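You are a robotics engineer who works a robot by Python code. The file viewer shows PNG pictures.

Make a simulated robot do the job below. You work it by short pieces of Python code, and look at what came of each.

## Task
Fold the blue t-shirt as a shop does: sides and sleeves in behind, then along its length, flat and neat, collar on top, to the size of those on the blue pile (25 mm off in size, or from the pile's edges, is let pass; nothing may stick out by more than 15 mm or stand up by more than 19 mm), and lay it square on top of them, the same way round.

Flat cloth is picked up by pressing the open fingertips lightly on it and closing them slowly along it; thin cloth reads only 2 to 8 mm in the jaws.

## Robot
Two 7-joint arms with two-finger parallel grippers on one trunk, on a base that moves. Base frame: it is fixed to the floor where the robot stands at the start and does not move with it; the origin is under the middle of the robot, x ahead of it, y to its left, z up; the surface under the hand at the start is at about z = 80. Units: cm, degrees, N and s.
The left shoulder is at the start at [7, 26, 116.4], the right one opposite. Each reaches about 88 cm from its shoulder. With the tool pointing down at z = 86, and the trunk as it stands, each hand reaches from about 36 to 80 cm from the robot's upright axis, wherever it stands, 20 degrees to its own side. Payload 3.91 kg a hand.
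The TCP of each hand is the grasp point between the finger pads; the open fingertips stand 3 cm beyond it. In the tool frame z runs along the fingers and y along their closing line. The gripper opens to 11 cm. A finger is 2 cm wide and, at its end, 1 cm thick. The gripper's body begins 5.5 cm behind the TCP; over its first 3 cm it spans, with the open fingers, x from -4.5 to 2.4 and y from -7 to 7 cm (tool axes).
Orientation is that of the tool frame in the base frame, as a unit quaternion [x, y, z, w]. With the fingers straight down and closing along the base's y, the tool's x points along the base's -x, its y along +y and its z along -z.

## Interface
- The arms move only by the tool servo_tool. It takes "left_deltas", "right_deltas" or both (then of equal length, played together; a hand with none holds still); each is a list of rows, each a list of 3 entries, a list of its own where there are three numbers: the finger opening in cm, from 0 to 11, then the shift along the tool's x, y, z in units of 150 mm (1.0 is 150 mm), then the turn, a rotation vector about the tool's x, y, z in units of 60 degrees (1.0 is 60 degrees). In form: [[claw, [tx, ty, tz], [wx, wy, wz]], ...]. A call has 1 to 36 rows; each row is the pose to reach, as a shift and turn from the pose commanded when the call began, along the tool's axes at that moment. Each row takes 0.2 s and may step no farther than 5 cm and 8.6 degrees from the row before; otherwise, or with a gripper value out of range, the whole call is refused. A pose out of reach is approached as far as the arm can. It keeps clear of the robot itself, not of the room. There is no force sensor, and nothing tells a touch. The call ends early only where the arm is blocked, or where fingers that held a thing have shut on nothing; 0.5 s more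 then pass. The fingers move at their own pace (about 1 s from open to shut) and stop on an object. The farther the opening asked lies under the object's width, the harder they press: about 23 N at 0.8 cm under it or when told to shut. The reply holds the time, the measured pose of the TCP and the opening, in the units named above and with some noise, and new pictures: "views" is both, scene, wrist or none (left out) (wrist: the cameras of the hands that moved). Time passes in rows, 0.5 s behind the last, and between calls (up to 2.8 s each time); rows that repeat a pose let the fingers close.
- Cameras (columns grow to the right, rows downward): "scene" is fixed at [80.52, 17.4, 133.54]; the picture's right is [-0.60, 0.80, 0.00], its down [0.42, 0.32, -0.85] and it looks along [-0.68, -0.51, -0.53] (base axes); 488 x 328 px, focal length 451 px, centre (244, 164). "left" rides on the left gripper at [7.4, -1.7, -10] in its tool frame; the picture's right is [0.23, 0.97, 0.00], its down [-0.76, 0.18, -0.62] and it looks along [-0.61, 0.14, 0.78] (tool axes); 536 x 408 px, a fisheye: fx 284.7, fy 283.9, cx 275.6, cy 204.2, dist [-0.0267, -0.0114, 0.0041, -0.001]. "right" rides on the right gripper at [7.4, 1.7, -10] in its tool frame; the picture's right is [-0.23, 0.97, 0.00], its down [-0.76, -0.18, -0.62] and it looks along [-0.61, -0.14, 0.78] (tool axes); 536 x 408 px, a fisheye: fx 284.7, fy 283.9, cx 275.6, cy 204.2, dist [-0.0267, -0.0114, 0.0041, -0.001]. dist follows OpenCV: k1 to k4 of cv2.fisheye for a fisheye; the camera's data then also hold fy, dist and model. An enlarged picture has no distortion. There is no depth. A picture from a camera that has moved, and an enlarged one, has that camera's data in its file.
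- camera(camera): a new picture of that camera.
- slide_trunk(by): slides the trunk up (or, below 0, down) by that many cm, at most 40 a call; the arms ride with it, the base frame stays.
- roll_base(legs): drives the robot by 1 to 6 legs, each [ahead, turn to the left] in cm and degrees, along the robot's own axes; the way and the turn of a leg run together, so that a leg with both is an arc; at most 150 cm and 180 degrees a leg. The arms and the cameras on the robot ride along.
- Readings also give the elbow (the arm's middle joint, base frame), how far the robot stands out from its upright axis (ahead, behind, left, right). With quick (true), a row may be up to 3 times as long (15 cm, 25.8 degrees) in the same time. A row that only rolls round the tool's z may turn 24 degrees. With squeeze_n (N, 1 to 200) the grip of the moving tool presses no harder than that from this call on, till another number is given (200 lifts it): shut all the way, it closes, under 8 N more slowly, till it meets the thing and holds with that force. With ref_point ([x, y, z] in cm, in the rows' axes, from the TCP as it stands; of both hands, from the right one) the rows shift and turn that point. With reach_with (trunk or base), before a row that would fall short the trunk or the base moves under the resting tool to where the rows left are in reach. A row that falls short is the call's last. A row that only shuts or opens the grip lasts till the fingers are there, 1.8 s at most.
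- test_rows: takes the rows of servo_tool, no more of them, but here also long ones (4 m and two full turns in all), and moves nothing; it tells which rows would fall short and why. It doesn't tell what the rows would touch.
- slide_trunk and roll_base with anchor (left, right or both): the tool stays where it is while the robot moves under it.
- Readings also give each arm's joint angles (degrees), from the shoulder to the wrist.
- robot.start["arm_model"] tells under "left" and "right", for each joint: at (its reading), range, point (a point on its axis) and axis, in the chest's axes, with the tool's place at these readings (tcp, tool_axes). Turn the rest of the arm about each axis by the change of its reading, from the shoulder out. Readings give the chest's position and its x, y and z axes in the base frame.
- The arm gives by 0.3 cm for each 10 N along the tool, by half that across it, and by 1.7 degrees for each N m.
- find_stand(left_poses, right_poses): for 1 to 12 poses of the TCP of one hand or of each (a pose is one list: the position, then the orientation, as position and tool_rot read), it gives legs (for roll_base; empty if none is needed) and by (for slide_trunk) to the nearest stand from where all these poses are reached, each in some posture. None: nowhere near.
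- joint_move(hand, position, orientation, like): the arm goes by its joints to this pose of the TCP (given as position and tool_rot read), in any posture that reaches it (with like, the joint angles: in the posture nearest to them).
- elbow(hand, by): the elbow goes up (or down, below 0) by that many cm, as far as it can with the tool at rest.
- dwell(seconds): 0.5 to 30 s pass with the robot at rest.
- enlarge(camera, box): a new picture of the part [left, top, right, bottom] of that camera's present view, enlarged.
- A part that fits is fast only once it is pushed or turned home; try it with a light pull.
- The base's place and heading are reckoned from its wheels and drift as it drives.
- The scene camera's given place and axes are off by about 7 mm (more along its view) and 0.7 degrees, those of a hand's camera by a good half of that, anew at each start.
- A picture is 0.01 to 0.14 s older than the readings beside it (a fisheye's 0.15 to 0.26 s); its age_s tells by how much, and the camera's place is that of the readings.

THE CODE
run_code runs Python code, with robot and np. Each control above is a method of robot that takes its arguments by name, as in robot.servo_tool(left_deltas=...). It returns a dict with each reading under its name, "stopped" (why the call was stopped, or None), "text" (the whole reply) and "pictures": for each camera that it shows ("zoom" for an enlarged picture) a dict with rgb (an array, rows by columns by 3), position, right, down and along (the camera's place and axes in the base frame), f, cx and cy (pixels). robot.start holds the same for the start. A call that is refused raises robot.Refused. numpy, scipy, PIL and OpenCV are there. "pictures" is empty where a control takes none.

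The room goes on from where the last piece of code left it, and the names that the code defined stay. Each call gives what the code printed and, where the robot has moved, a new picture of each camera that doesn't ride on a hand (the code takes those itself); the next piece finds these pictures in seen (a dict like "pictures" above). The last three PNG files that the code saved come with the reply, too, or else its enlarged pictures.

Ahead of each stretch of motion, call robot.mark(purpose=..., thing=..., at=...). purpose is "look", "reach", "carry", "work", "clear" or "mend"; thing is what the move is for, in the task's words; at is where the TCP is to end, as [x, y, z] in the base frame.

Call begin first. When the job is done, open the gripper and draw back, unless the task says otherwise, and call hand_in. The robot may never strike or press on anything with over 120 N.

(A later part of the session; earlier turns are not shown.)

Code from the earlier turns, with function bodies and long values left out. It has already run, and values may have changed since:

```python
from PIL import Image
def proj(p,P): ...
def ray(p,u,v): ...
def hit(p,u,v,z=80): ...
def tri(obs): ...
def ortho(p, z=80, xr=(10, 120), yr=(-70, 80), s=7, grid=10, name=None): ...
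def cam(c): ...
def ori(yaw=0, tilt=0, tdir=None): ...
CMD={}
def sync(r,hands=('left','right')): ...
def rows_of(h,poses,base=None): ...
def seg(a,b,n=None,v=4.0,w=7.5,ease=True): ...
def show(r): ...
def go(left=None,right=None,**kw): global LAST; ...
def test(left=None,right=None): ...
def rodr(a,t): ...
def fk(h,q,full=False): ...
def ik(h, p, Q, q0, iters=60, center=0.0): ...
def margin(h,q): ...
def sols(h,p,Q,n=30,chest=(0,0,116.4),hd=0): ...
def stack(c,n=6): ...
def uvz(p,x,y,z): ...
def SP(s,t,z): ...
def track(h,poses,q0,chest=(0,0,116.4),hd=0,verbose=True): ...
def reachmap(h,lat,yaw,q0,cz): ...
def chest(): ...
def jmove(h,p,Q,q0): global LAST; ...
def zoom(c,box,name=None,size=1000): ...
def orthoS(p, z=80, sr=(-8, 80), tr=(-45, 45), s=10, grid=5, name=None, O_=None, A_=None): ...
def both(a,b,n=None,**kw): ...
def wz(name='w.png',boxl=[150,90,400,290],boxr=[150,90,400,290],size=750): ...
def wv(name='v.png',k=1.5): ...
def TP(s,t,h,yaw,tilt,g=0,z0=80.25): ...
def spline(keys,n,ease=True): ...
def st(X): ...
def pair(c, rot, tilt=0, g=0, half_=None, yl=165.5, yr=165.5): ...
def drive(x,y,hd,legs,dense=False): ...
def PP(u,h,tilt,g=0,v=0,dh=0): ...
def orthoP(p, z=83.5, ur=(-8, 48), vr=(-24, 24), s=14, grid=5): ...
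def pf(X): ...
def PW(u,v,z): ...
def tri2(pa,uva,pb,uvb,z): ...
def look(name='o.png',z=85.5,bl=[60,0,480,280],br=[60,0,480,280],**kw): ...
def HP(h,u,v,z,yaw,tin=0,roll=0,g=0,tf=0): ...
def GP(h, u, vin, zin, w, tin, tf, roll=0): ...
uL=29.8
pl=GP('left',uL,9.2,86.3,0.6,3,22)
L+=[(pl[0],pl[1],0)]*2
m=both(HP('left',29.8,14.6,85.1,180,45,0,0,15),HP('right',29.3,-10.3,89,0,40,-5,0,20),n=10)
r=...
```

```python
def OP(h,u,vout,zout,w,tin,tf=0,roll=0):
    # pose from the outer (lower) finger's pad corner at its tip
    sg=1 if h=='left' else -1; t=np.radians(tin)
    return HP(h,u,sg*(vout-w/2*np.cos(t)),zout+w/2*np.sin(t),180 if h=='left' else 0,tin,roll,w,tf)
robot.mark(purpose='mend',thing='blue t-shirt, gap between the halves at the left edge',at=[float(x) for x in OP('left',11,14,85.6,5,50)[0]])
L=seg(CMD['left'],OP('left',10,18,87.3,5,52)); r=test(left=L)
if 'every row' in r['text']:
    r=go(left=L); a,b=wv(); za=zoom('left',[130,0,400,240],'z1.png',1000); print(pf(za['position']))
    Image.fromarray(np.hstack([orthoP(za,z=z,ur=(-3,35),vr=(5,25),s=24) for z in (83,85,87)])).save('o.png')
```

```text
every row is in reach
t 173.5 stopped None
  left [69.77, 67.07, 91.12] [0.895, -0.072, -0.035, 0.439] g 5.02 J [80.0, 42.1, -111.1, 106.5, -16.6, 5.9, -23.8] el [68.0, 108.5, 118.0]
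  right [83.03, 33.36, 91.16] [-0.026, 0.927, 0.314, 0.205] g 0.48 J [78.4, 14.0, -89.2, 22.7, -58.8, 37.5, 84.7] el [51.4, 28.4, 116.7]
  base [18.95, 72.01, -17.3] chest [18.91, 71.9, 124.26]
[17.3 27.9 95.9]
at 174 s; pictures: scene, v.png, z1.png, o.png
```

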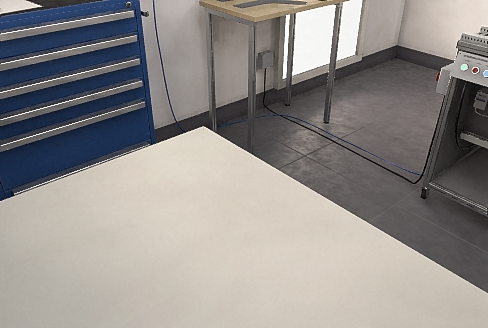

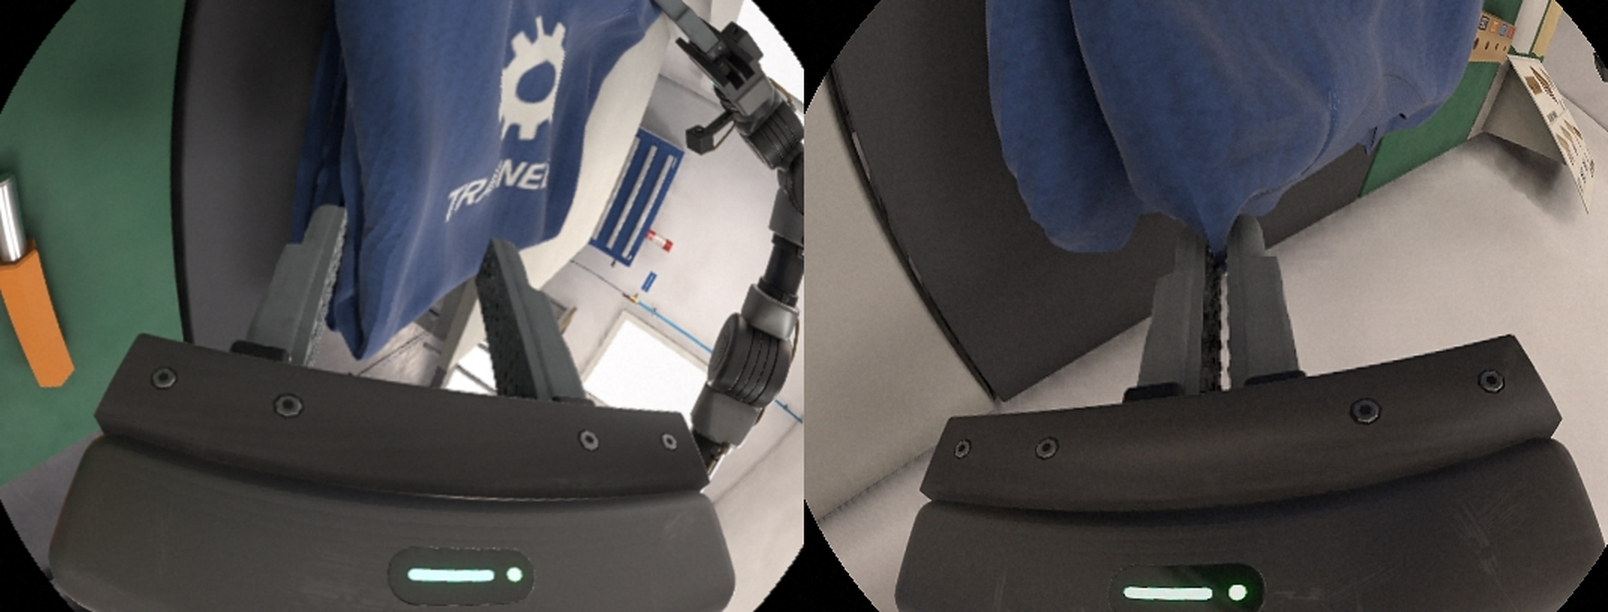

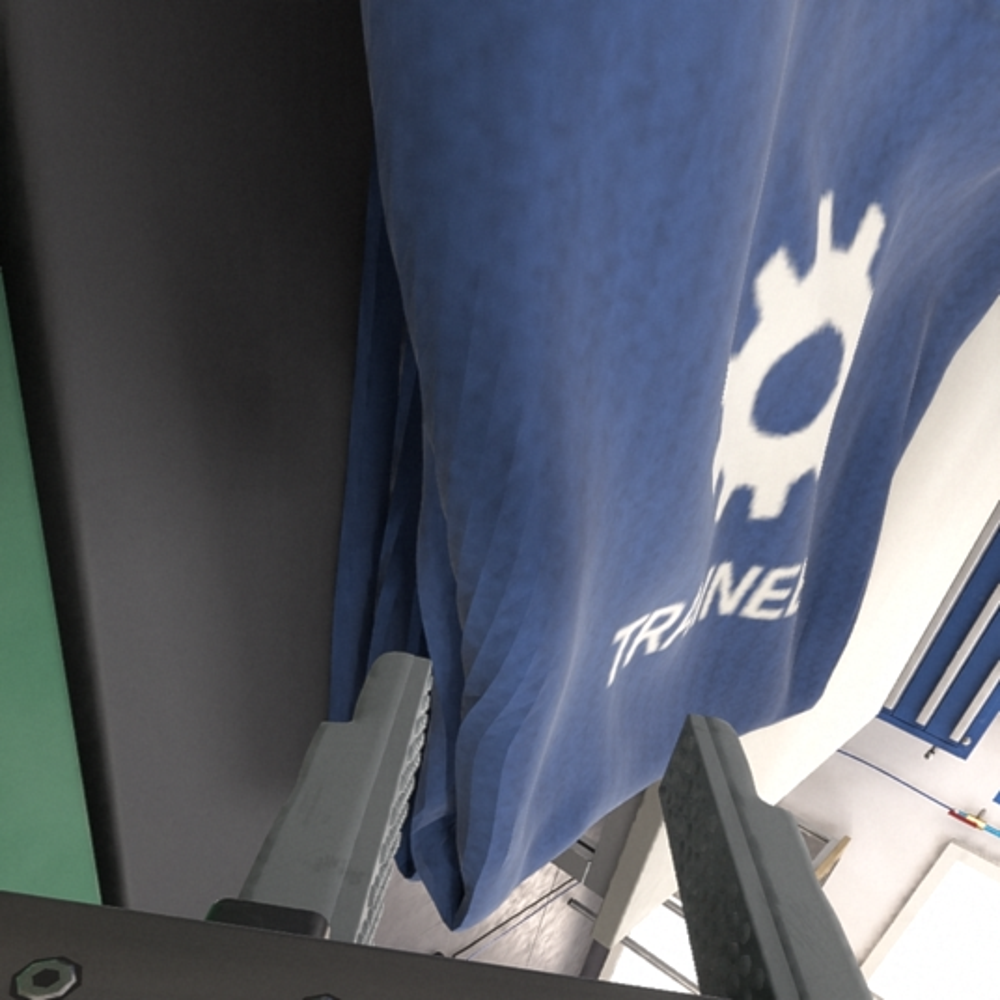

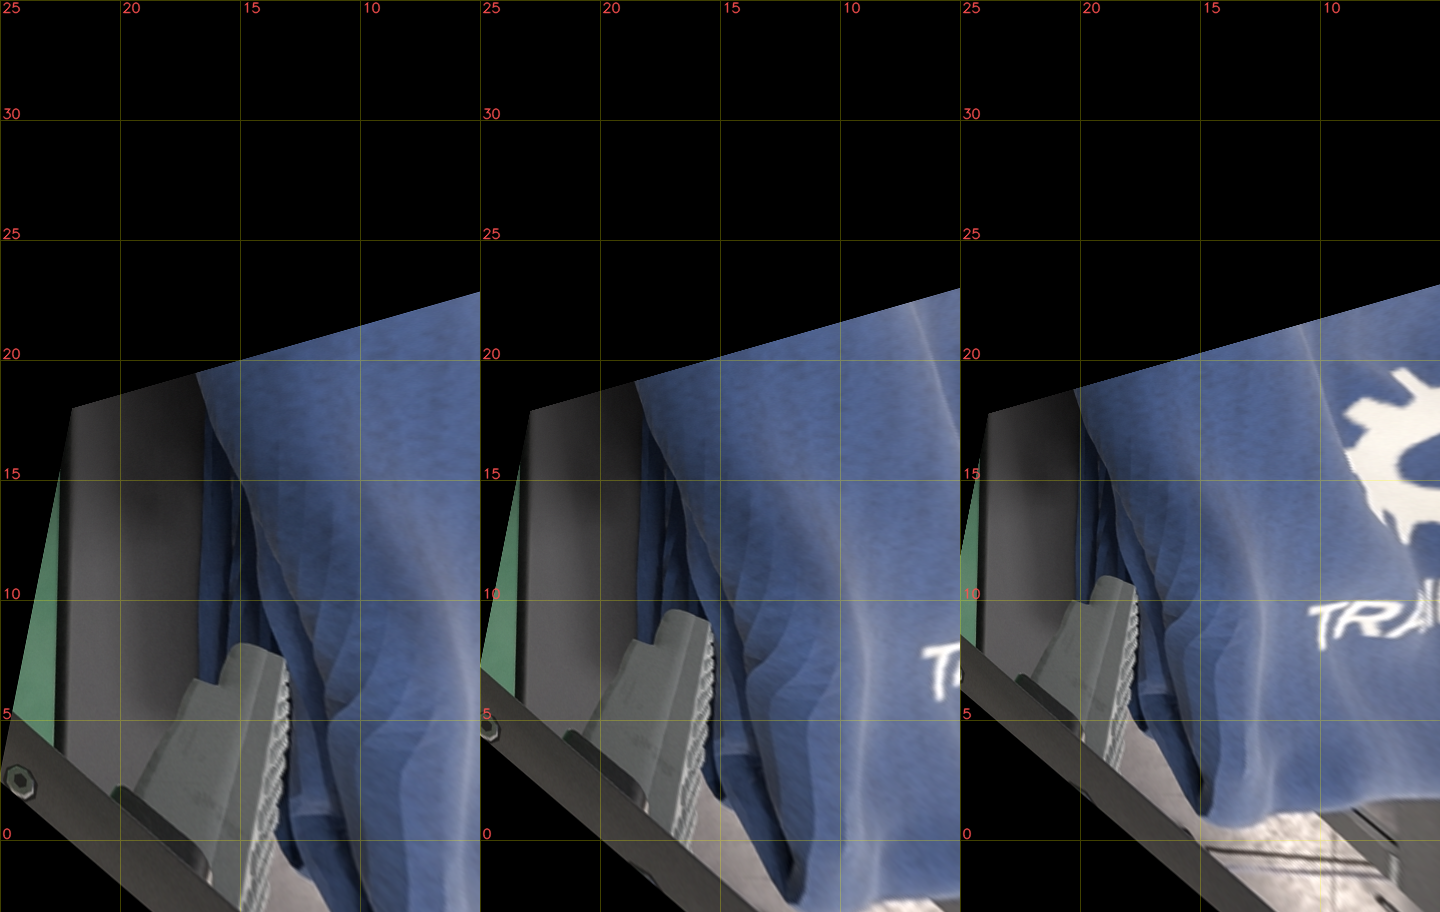

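```python
robot.mark(purpose='mend',thing='blue t-shirt, slip a finger between the halves',at=[float(x) for x in OP('left',28,15.4,85.6,5,58)[0]])
L=seg(CMD['left'],OP('left',6.8,16.2,86.3,5,62),n=3,ease=False)+[OP('left',6.8,14.7,85.4,5,62),OP('left',6.8,13.6,84.9,5,62),OP('left',7.2,12.9,84.9,5,62),OP('left',8.5,12.9,85.2,5,62),OP('left',10.5,13.1,85.5,5,62),OP('left',13,13.5,85.7,5,62)]
r=test(left=L)
if 'every row' in r['text']:
    r=go(left=L); za=zoom('left',[130,0,400,240],'z1.png',1000)
```

```text
every row is in reach
t 175.8 stopped None
  left [72.13, 62.69, 89.32] [0.854, -0.069, -0.041, 0.513] g 5.02 J [72.6, 36.7, -108.1, 94.5, -7.6, 14.3, -27.2] el [68.1, 105.3, 113.8]
  right [83.06, 33.34, 91.13] [-0.026, 0.926, 0.315, 0.205] g 0.48 J [78.4, 14.0, -89.3, 22.6, -58.7, 37.7, 84.8] el [51.4, 28.4, 116.8]
  base [18.95, 72.01, -17.3] chest [18.93, 71.86, 124.27]
at 176 s; pictures: scene, z1.png
```

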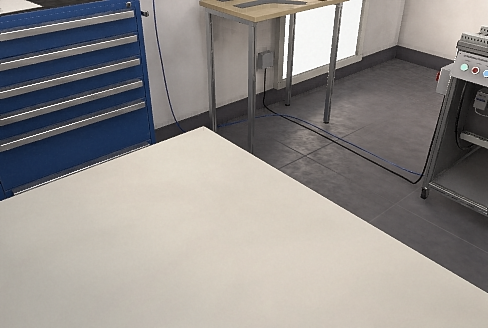

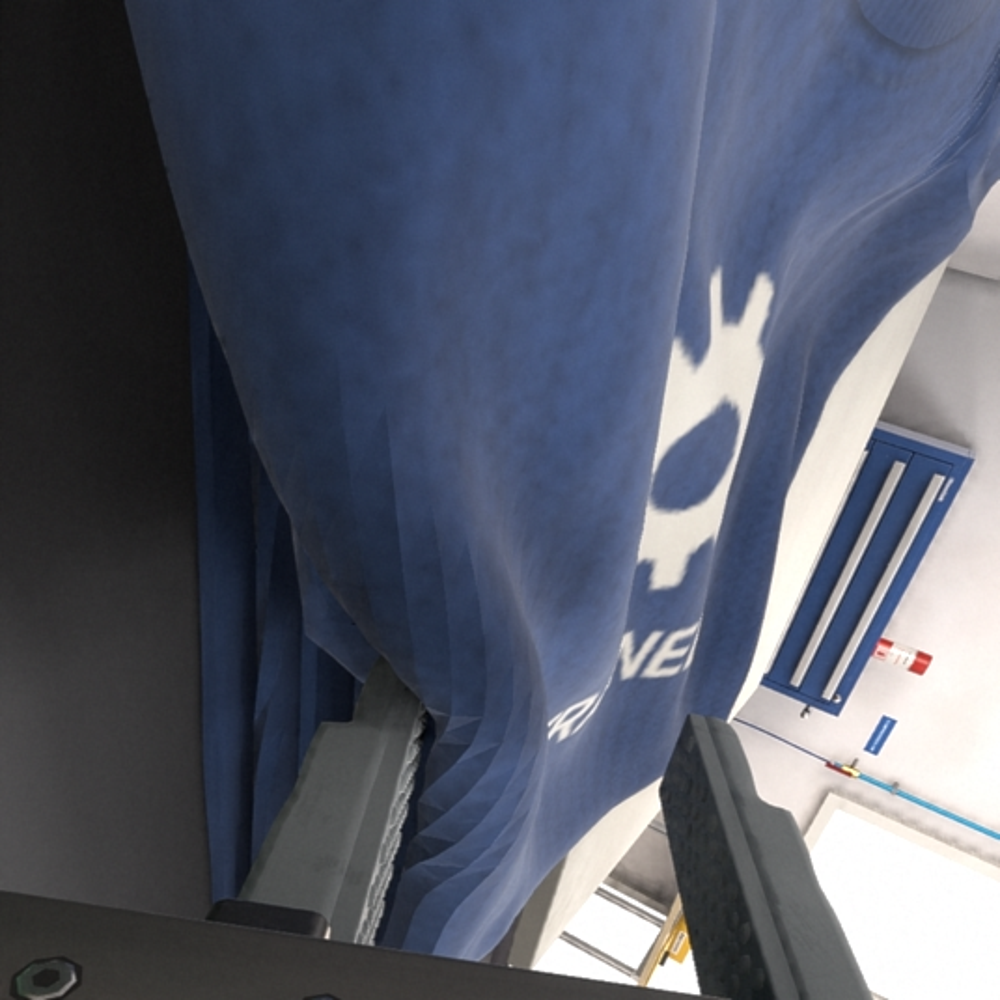

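```python
za=zoom('left',[180,100,290,210],'z1.png',1000)
im=np.clip(za['rgb'].astype(float)*1.8,0,255).astype(np.uint8); Image.fromarray(im).resize((1000,1000),Image.BICUBIC).save('z1.png')
```

```text
at 176 s; pictures: z1.png
```

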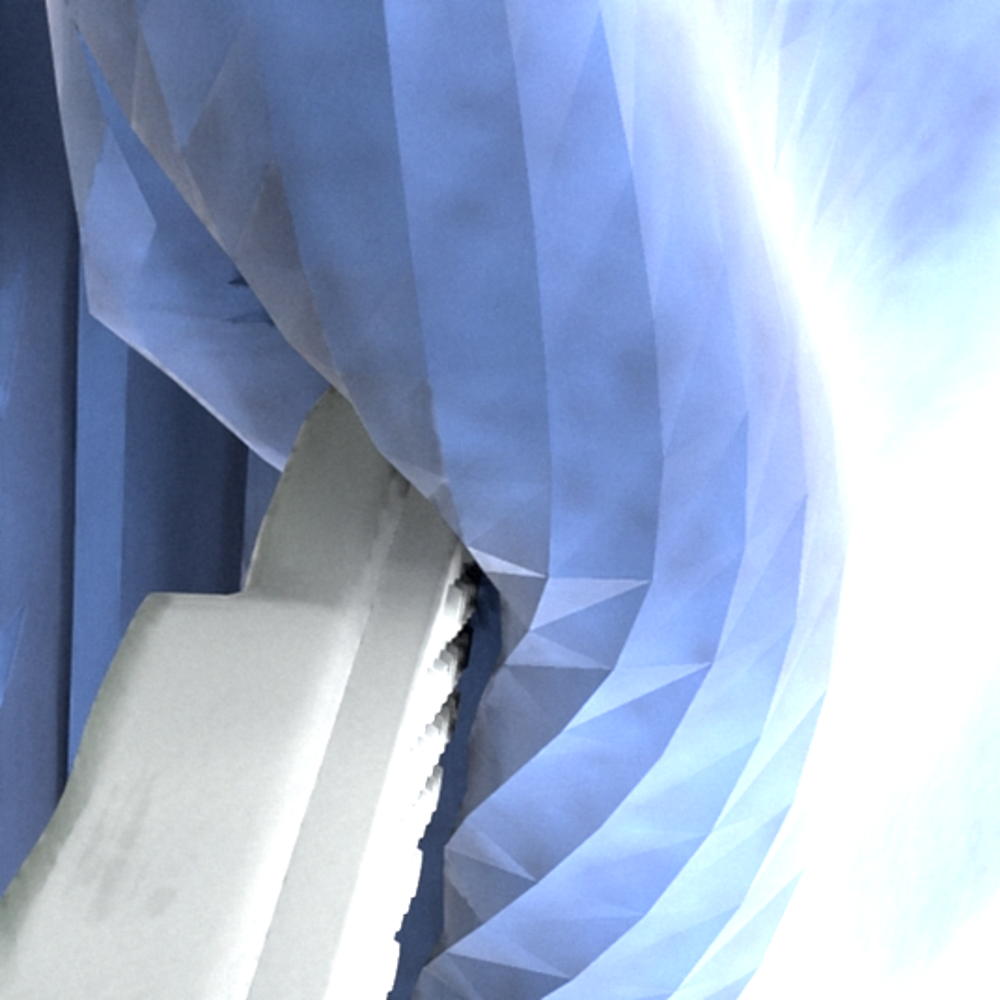

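```python
L=[OP('left',u,v,z,5,62) for u,v,z in ((14,13.2,86.2),(15.3,13.1,86.7),(17,13.2,87.0),(19,13.5,87.2),(21,13.8,87.3))]
r=test(left=L)
if 'every row' in r['text']:
    r=go(left=L); za=zoom('left',[130,0,400,240],'z1.png',1000)
    im=np.clip(za['rgb'].astype(float)*1.5,0,255).astype(np.uint8); Image.fromarray(im).resize((1000,1000),Image.BICUBIC).save('z1.png')
```

```text
every row is in reach
t 177.5 stopped None
  left [79.99, 61.8, 91.0] [0.854, -0.069, -0.042, 0.513] g 5.02 J [75.3, 31.7, -105.9, 77.6, -11.1, 27.4, -25.8] el [69.2, 101.9, 114.9]
  right [83.04, 33.36, 91.16] [-0.026, 0.927, 0.314, 0.205] g 0.48 J [78.4, 14.0, -89.3, 22.6, -58.7, 37.7, 84.8] el [51.4, 28.4, 116.8]
  base [18.95, 72.01, -17.3] chest [18.9, 71.89, 124.27]
at 178 s; pictures: scene, z1.png
```

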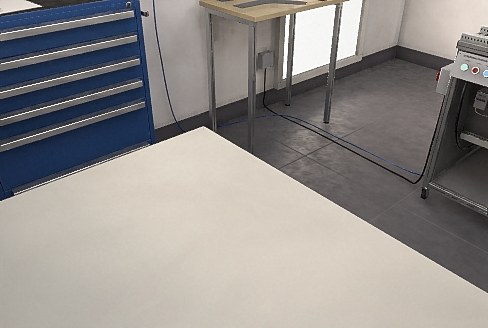

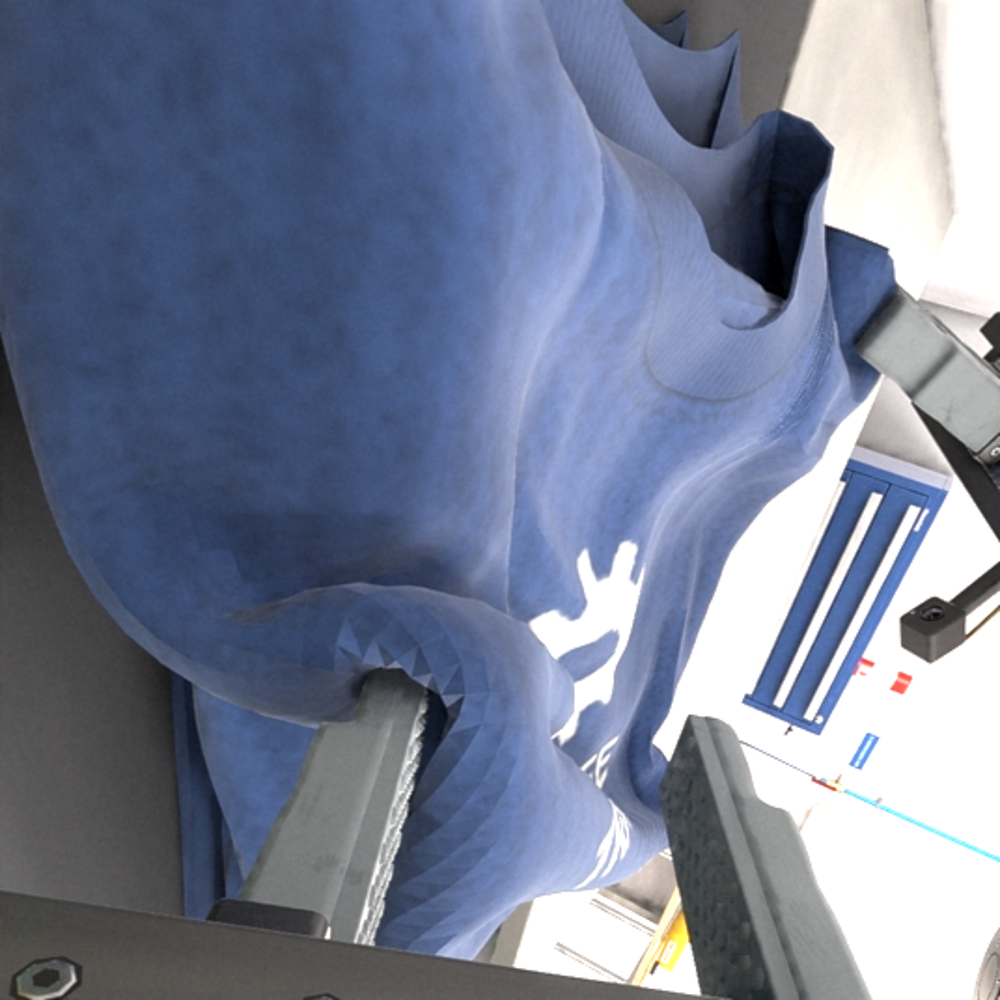

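```python
L=[OP('left',u,v,z,5,t) for u,v,z,t in ((21,13.2,87.9,66),(21.3,12.6,88.7,70),(22,12.2,89.6,74),(23.2,12.2,90.4,77),(24.6,12.4,91,78),(26,12.7,91.3,78))]
r=test(left=L)
if 'every row' in r['text']:
    r=go(left=L); za=zoom('left',[100,0,400,270],'z1.png',1000); a,b=wv()
    im=np.clip(za['rgb'].astype(float)*1.3,0,255).astype(np.uint8); Image.fromarray(im).resize((1000,1000),Image.BICUBIC).save('z1.png')
```

```text
every row is in reach
t 179.7 stopped None
  left [84.95, 60.78, 94.38] [0.775, -0.063, -0.054, 0.627] g 5.02 J [69.1, 27.8, -97.1, 60.6, -2.6, 45.9, -24.7] el [68.6, 99.6, 111.5]
  right [83.07, 33.34, 91.13] [-0.026, 0.926, 0.315, 0.205] g 0.48 J [78.4, 14.0, -89.3, 22.6, -58.7, 37.7, 84.8] el [51.4, 28.4, 116.8]
  base [18.95, 72.01, -17.3] chest [18.95, 71.86, 124.27]
at 180 s; pictures: scene, v.png, z1.png
```

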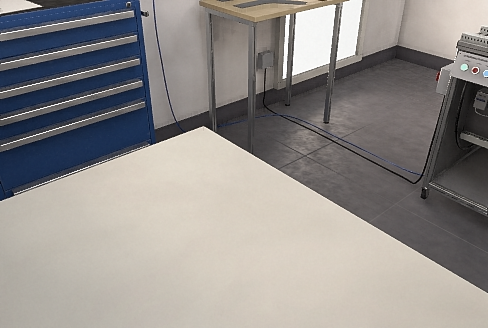

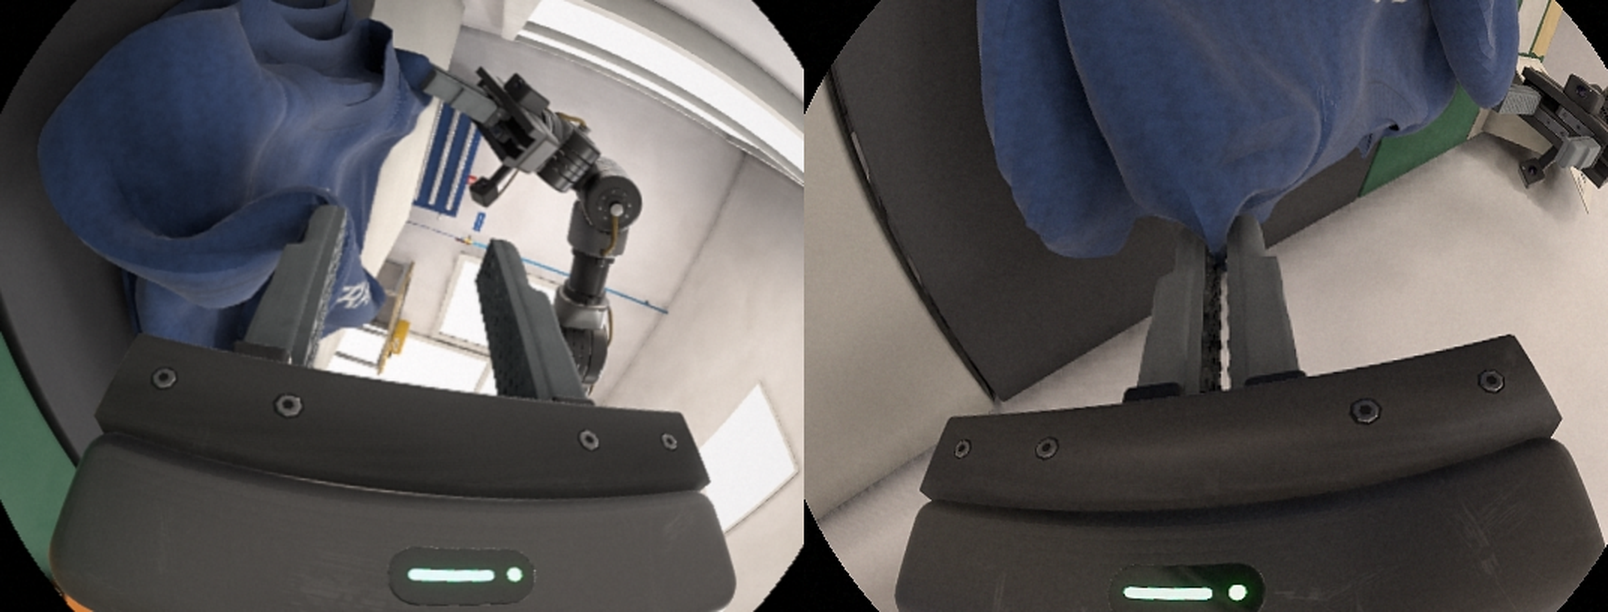

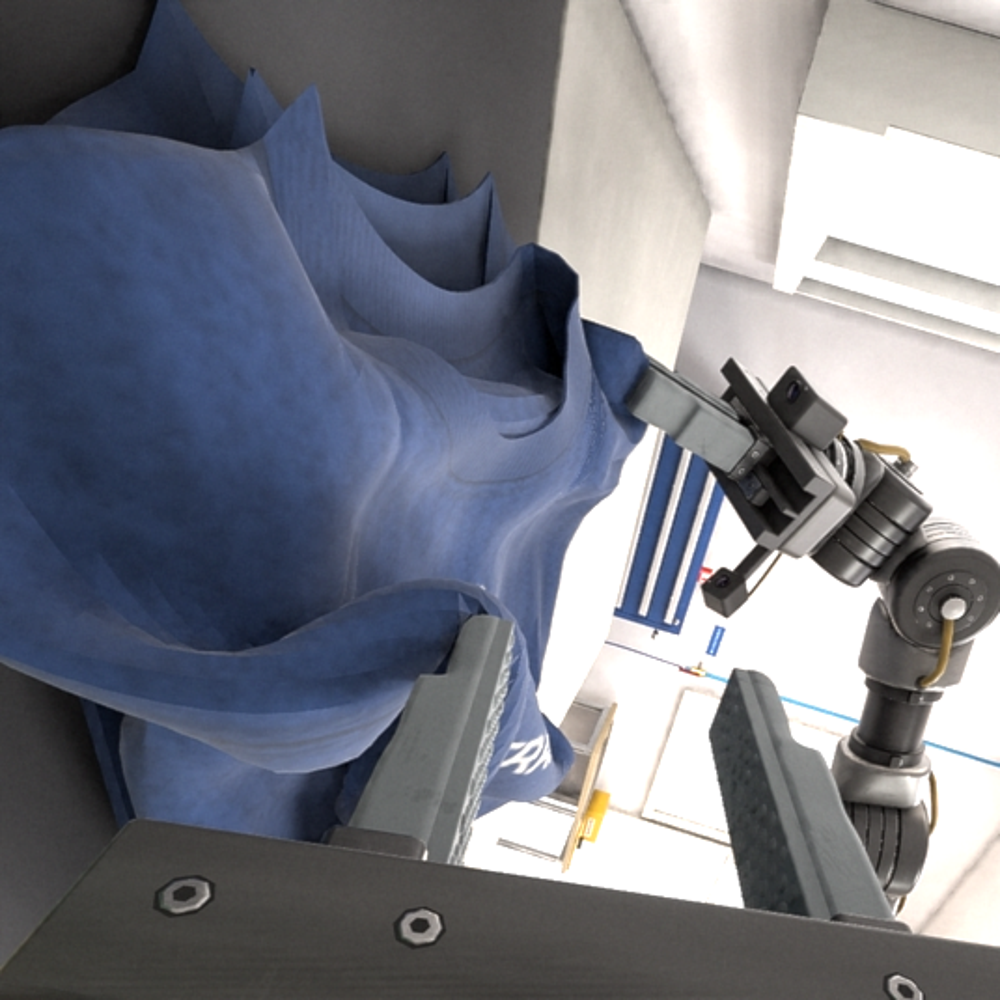

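```python
L=seg(CMD['left'],OP('left',25,12.9,88.3,6.5,15,tf=12),n=11,ease=False)
ks=np.linspace(0,1,12)[1:]
L=[OP('left',26-1*k,12.7+0.3*k,91.3-3*k**1.3,5+1.5*k,78-63*k,tf=12*k) for k in ks]
r=test(left=L)
if 'every row' in r['text']:
    r=go(left=L); za,zb=wz(boxl=[100,20,430,280],boxr=[380,0,536,170])
```

```text
every row is in reach
t 184.0 stopped None
  left [82.65, 56.57, 91.99] [0.982, -0.094, 0.094, 0.138] g 6.5 J [96.4, 4.3, -123.0, 70.2, -43.3, 8.2, -11.9] el [69.5, 84.0, 126.9]
  right [83.04, 33.32, 91.15] [-0.026, 0.926, 0.315, 0.205] g 0.48 J [78.3, 13.9, -89.5, 22.5, -58.6, 37.8, 84.8] el [51.4, 28.5, 116.8]
  base [18.95, 72.01, -17.3] chest [18.9, 71.83, 124.32]
at 184 s; pictures: scene, w.png
```

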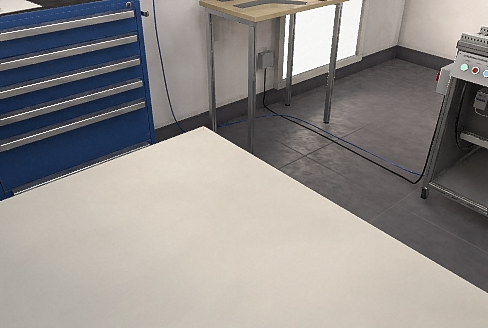

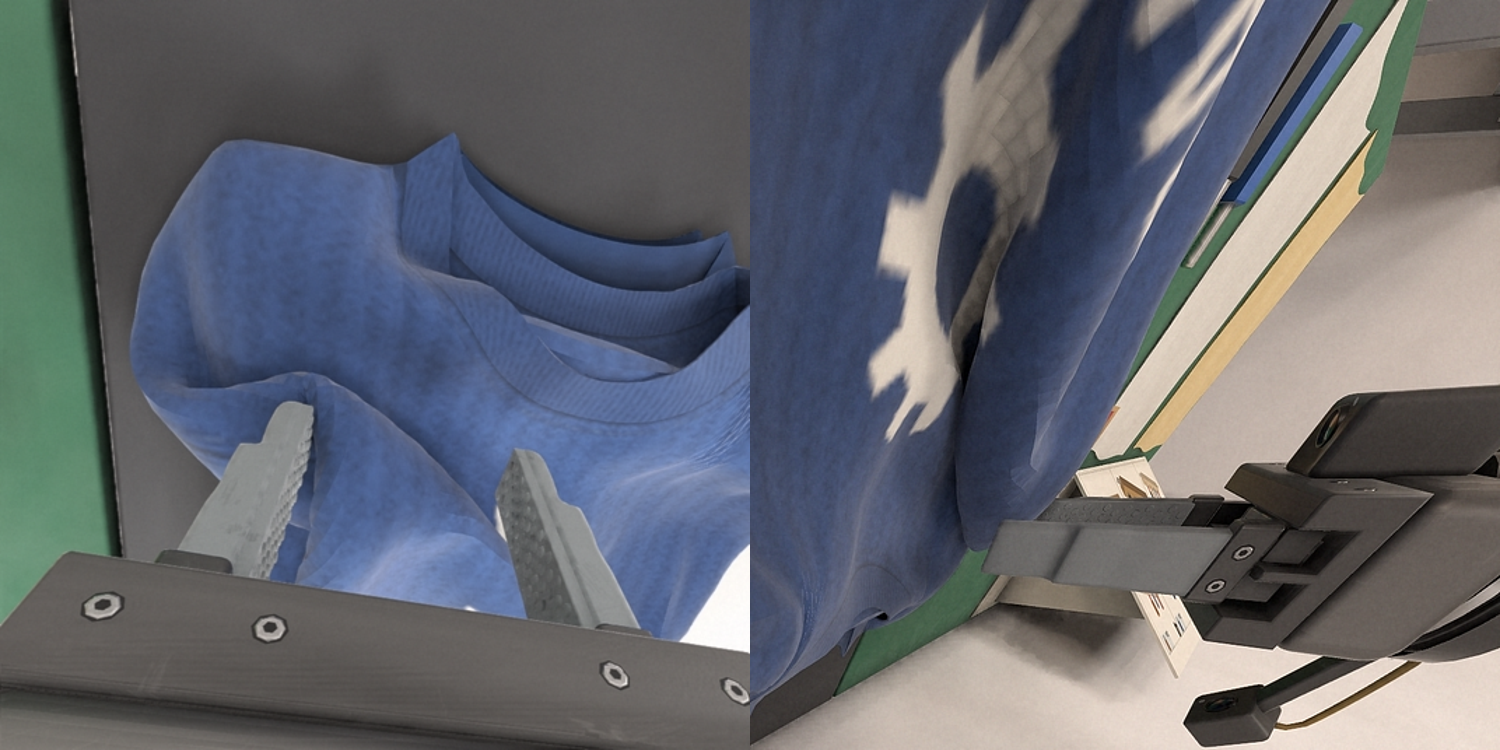

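```python
robot.mark(purpose='mend',thing='blue t-shirt, left shoulder edge',at=[float(x) for x in HP('left',31,14.5,93,180,10,0,8,20)[0]])
L=[OP('left',24,13.4,88.3,6.5,15,12),OP('left',22.5,14.2,88.5,6.5,15,12),OP('left',21.5,15.2,89.3,6.5,15,12),OP('left',21.5,16,91.5,7,15,12)]
L+=seg(L[-1],HP('left',29,14.5,95,180,10,0,8,18),n=4)
r=test(left=L)
if 'every row' in r['text']:
    r=go(left=L); a,b=wv(); Zl,Zr=look(bl=[60,0,480,300],br=[200,0,536,260],z=85); print(pf(Zl['position']),pf(Zr['position']))
    za=zoom('left',[120,20,400,260],'z1.png',1000)
```

```text
every row is in reach
t 186.5 stopped None
  left [87.03, 60.42, 97.82] [0.979, -0.094, 0.147, 0.1] g 8.11 J [103.5, 6.9, -124.6, 71.7, -47.4, 8.0, -13.8] el [69.4, 85.9, 131.3]
  right [83.05, 33.36, 91.17] [-0.026, 0.927, 0.314, 0.205] g 0.48 J [78.4, 14.0, -89.2, 22.7, -58.8, 37.5, 84.7] el [51.4, 28.4, 116.7]
  base [18.95, 72.01, -17.3] chest [18.91, 71.89, 124.19]
[ 32.1  18.6 109.2] [ 18.6 -18.   96.6]
at 187 s; pictures: scene, v.png, o.png, z1.png
```

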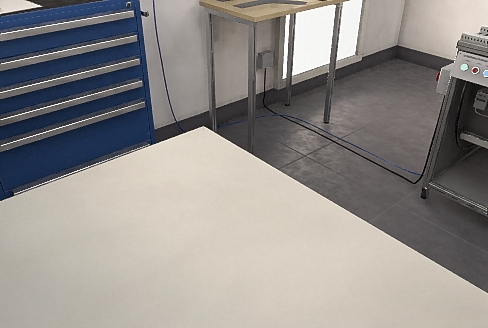

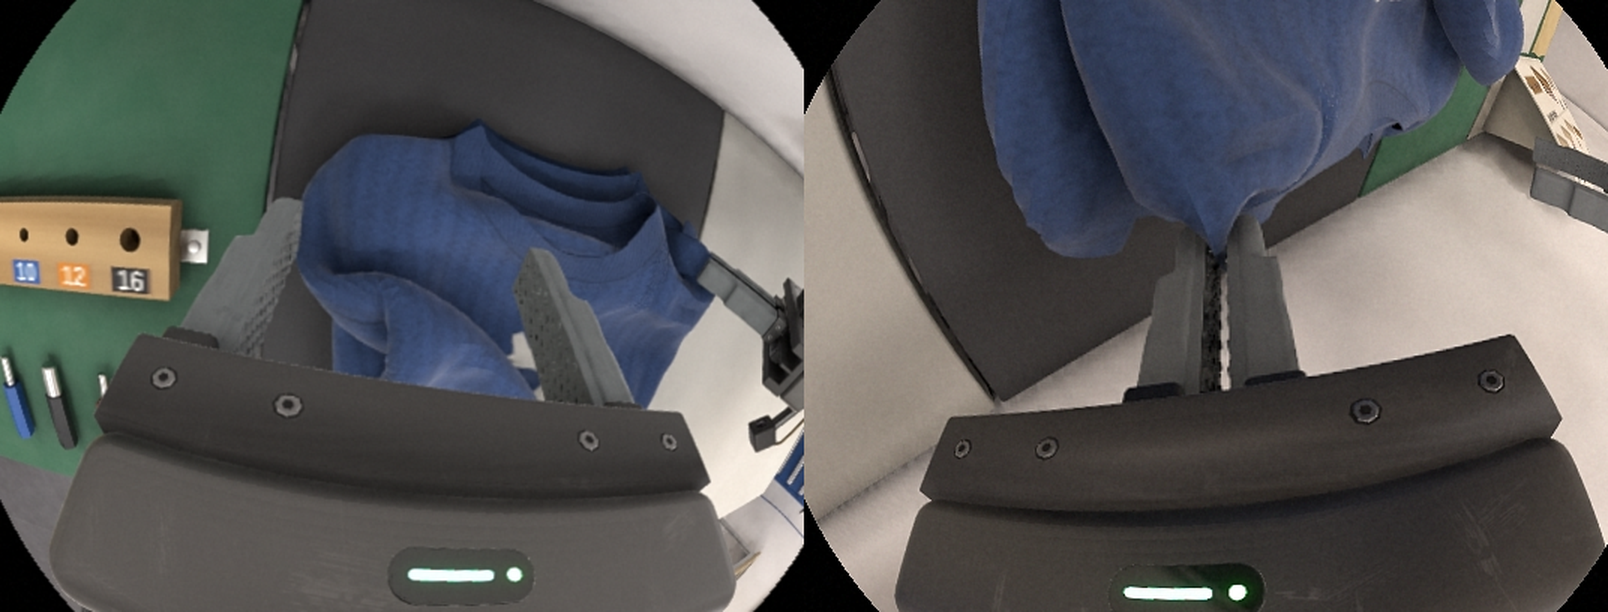

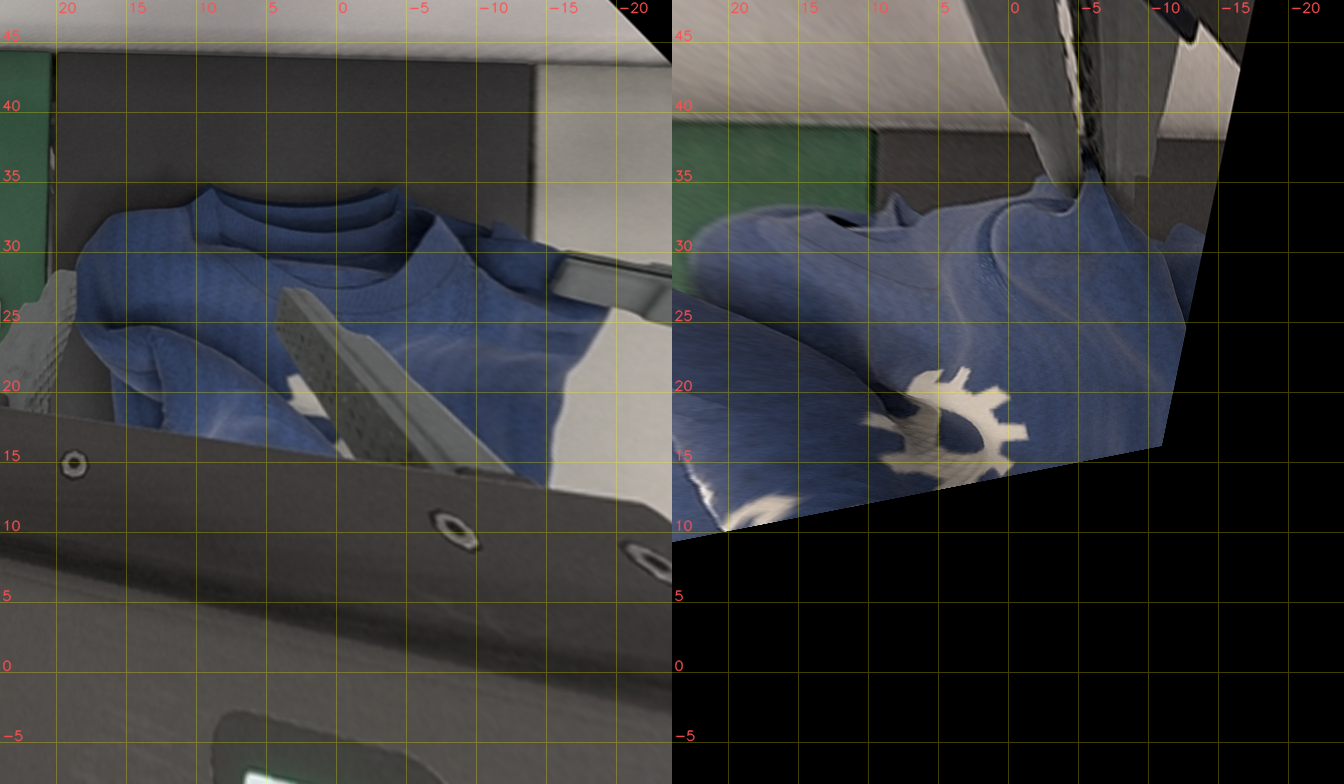

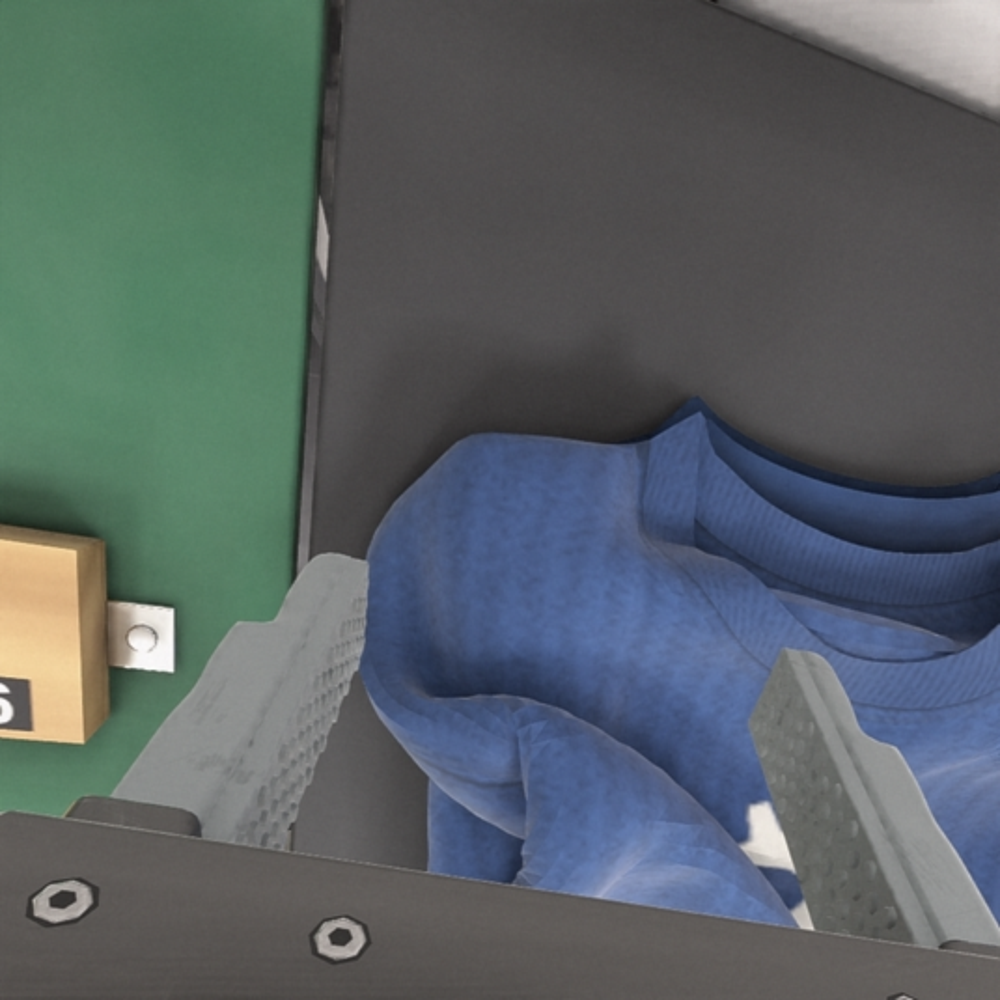

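```python
uL=32.2
robot.mark(purpose='mend',thing='blue t-shirt, left shoulder edge',at=[float(x) for x in GP('left',uL,12.9,84.4,1,5,20)[0]])
L=seg(CMD['left'],GP('left',uL,12.9,87.5,6.3,5,20),n=4,ease=False)+[GP('left',uL,12.9,z,6.3,5,20) for z in (85.9,84.9,84.5)]
r=test(left=L)
if 'every row' in r['text']:
    r=go(left=L); za=zoom('left',[150,40,400,250],'z1.png',1000)
```

```text
every row is in reach
t 188.4 stopped None
  left [90.26, 61.12, 87.15] [0.98, -0.087, 0.168, 0.06] g 6.32 J [88.7, 1.5, -124.9, 52.0, -46.9, 3.8, -24.3] el [68.9, 82.3, 121.8]
  right [83.02, 33.35, 91.18] [-0.027, 0.926, 0.315, 0.205] g 0.48 J [78.3, 13.9, -89.6, 22.4, -58.5, 37.9, 84.8] el [51.4, 28.5, 116.8]
  base [18.95, 72.01, -17.3] chest [18.87, 71.88, 124.37]
at 188 s; pictures: scene, z1.png
```

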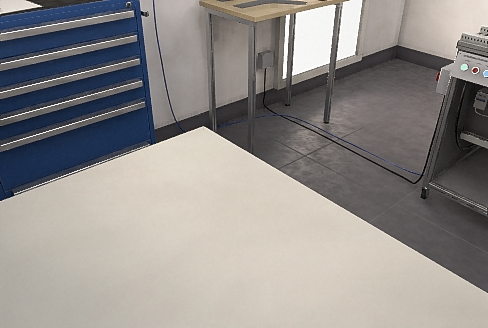

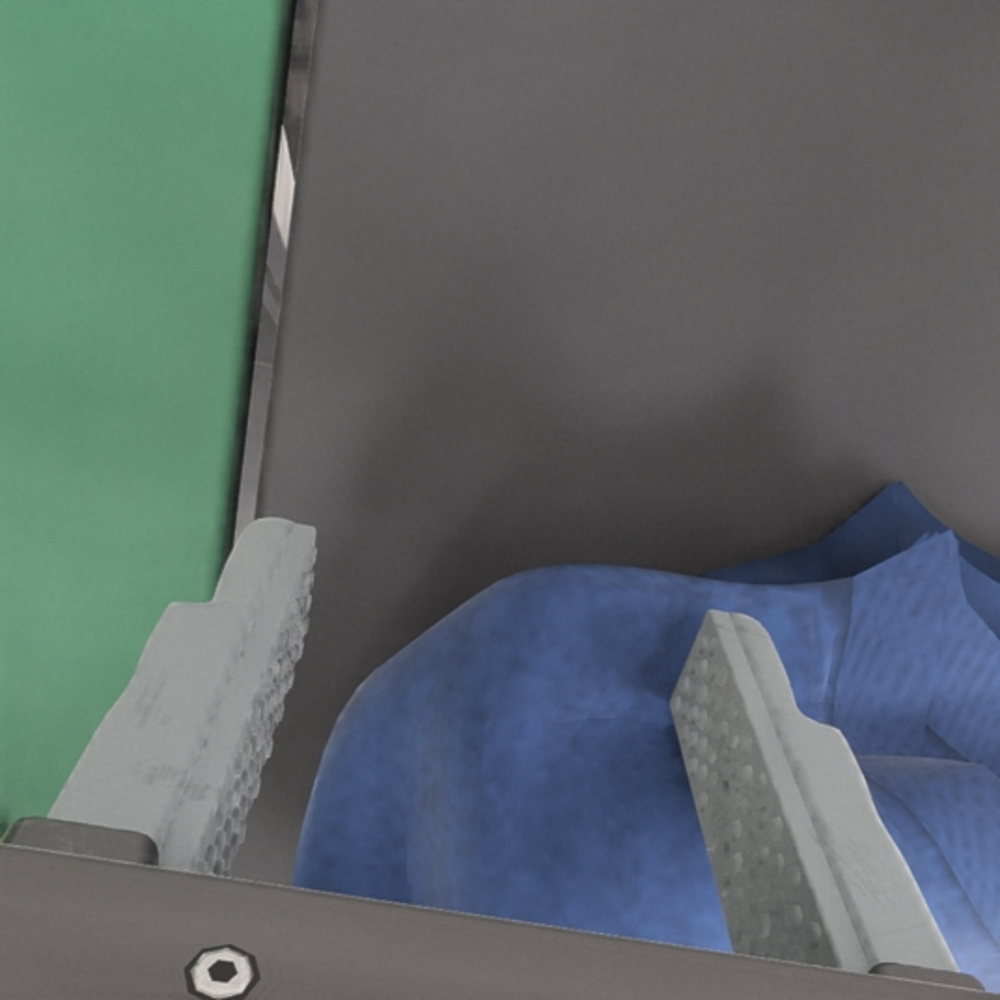

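```python
L=[GP('left',uL,12.9,84.5,6.3,9,16),GP('left',uL,12.9,84.4,6.0,12,13)]+[GP('left',uL,12.9,84.4,w,12,13) for w in (5.3,4.6,3.9,3.2,2.6,2.0,1.4)]
pl=GP('left',uL,12.9,84.4,0.6,12,13); L+=[(pl[0],pl[1],0)]*2
r=test(left=L)
if 'every row' in r['text']:
    r=go(left=L); za=zoom('left',[150,40,400,250],'z1.png',1000)
```

```text
every row is in reach
t 190.7 stopped None
  left [90.22, 58.69, 87.19] [0.984, -0.091, 0.105, 0.115] g 0.62 J [86.5, -1.6, -124.1, 40.1, -45.3, 18.1, -29.1] el [68.1, 80.4, 120.3]
  right [83.07, 33.36, 91.14] [-0.026, 0.926, 0.315, 0.205] g 0.48 J [78.3, 13.9, -89.6, 22.4, -58.5, 37.9, 84.8] el [51.4, 28.5, 116.8]
  base [18.95, 72.01, -17.3] chest [18.94, 71.88, 124.35]
at 191 s; pictures: scene, z1.png
```

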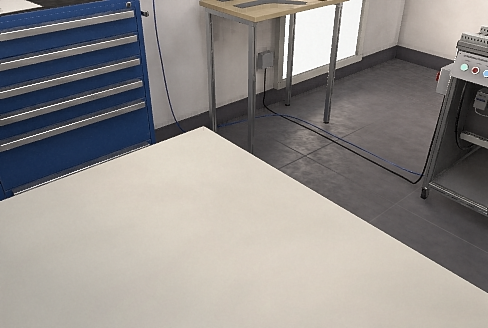

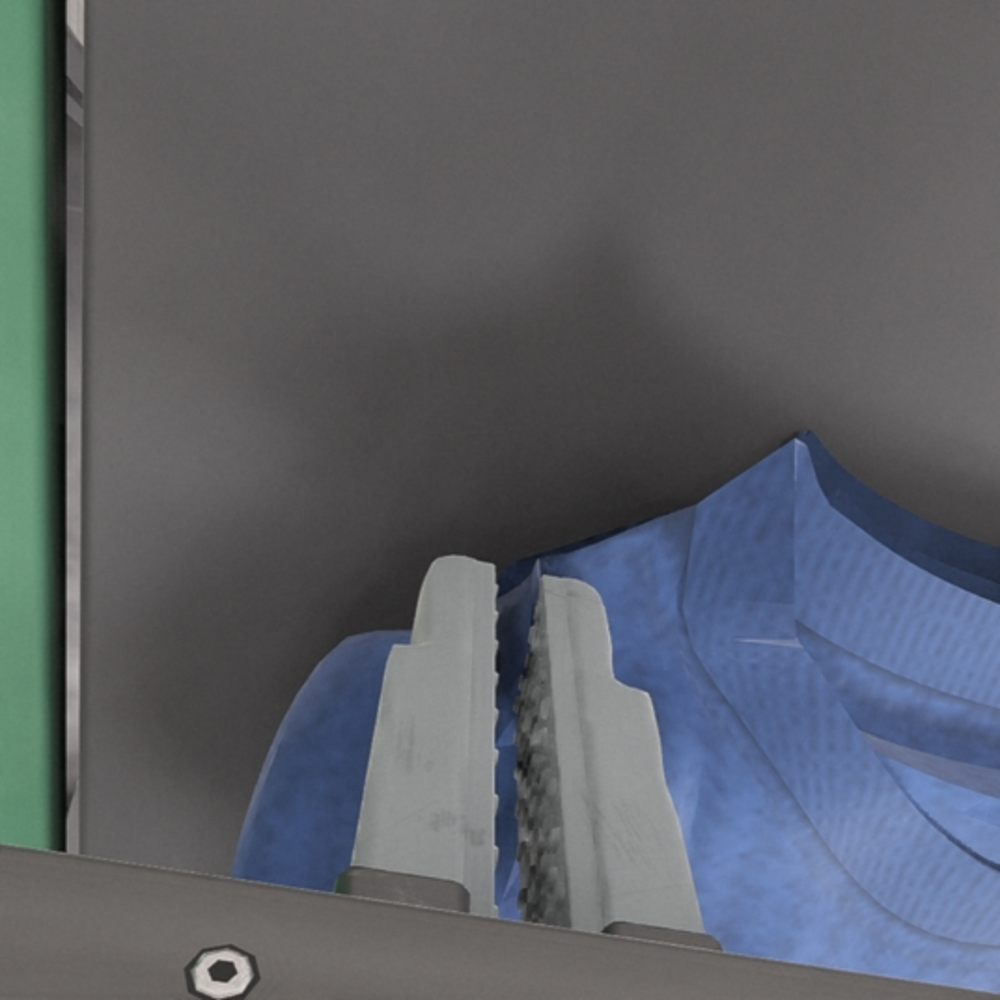

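```python
robot.mark(purpose='mend',thing='blue t-shirt, roll the collar half back',at=[float(x) for x in HP('left',26,12.3,98,180,45,25,0,12)[0]])
m=both(HP('left',31.5,12.8,87.5,180,18,2,0,14),HP('right',29,-11,90.5,0,40,-6,0,20),n=3,ease=False)
m['left']+=seg(m['left'][-1],HP('left',26.5,12.0,99,180,45,28,0,12),n=9); m['right']+=seg(m['right'][-1],HP('right',24,-12.5,98,0,45,-28,0,16),n=9)
r=robot.test_rows(left_deltas=rows_of('left',m['left']),right_deltas=rows_of('right',m['right'])); print(r['text'])
if 'every row' in r['text']:
    r=go(**m); a,b=wv(); za,zb=wz(boxl=[60,20,380,330],boxr=[130,0,460,300])
```

```text
every row is in reach
t 193.7 stopped None
  left [84.81, 59.85, 101.12] [0.857, -0.331, 0.156, 0.363] g 0.48 J [95.5, 26.4, -112.8, 80.7, -23.7, 17.3, -49.7] el [70.9, 98.2, 126.6]
  right [77.64, 31.81, 100.02] [-0.203, 0.893, 0.318, 0.244] g 0.48 J [80.2, 30.5, -74.6, 51.6, -69.7, 28.6, 71.2] el [45.5, 19.2, 119.5]
  base [18.95, 72.01, -17.3] chest [18.93, 71.89, 124.45]
at 194 s; pictures: scene, v.png, w.png
```

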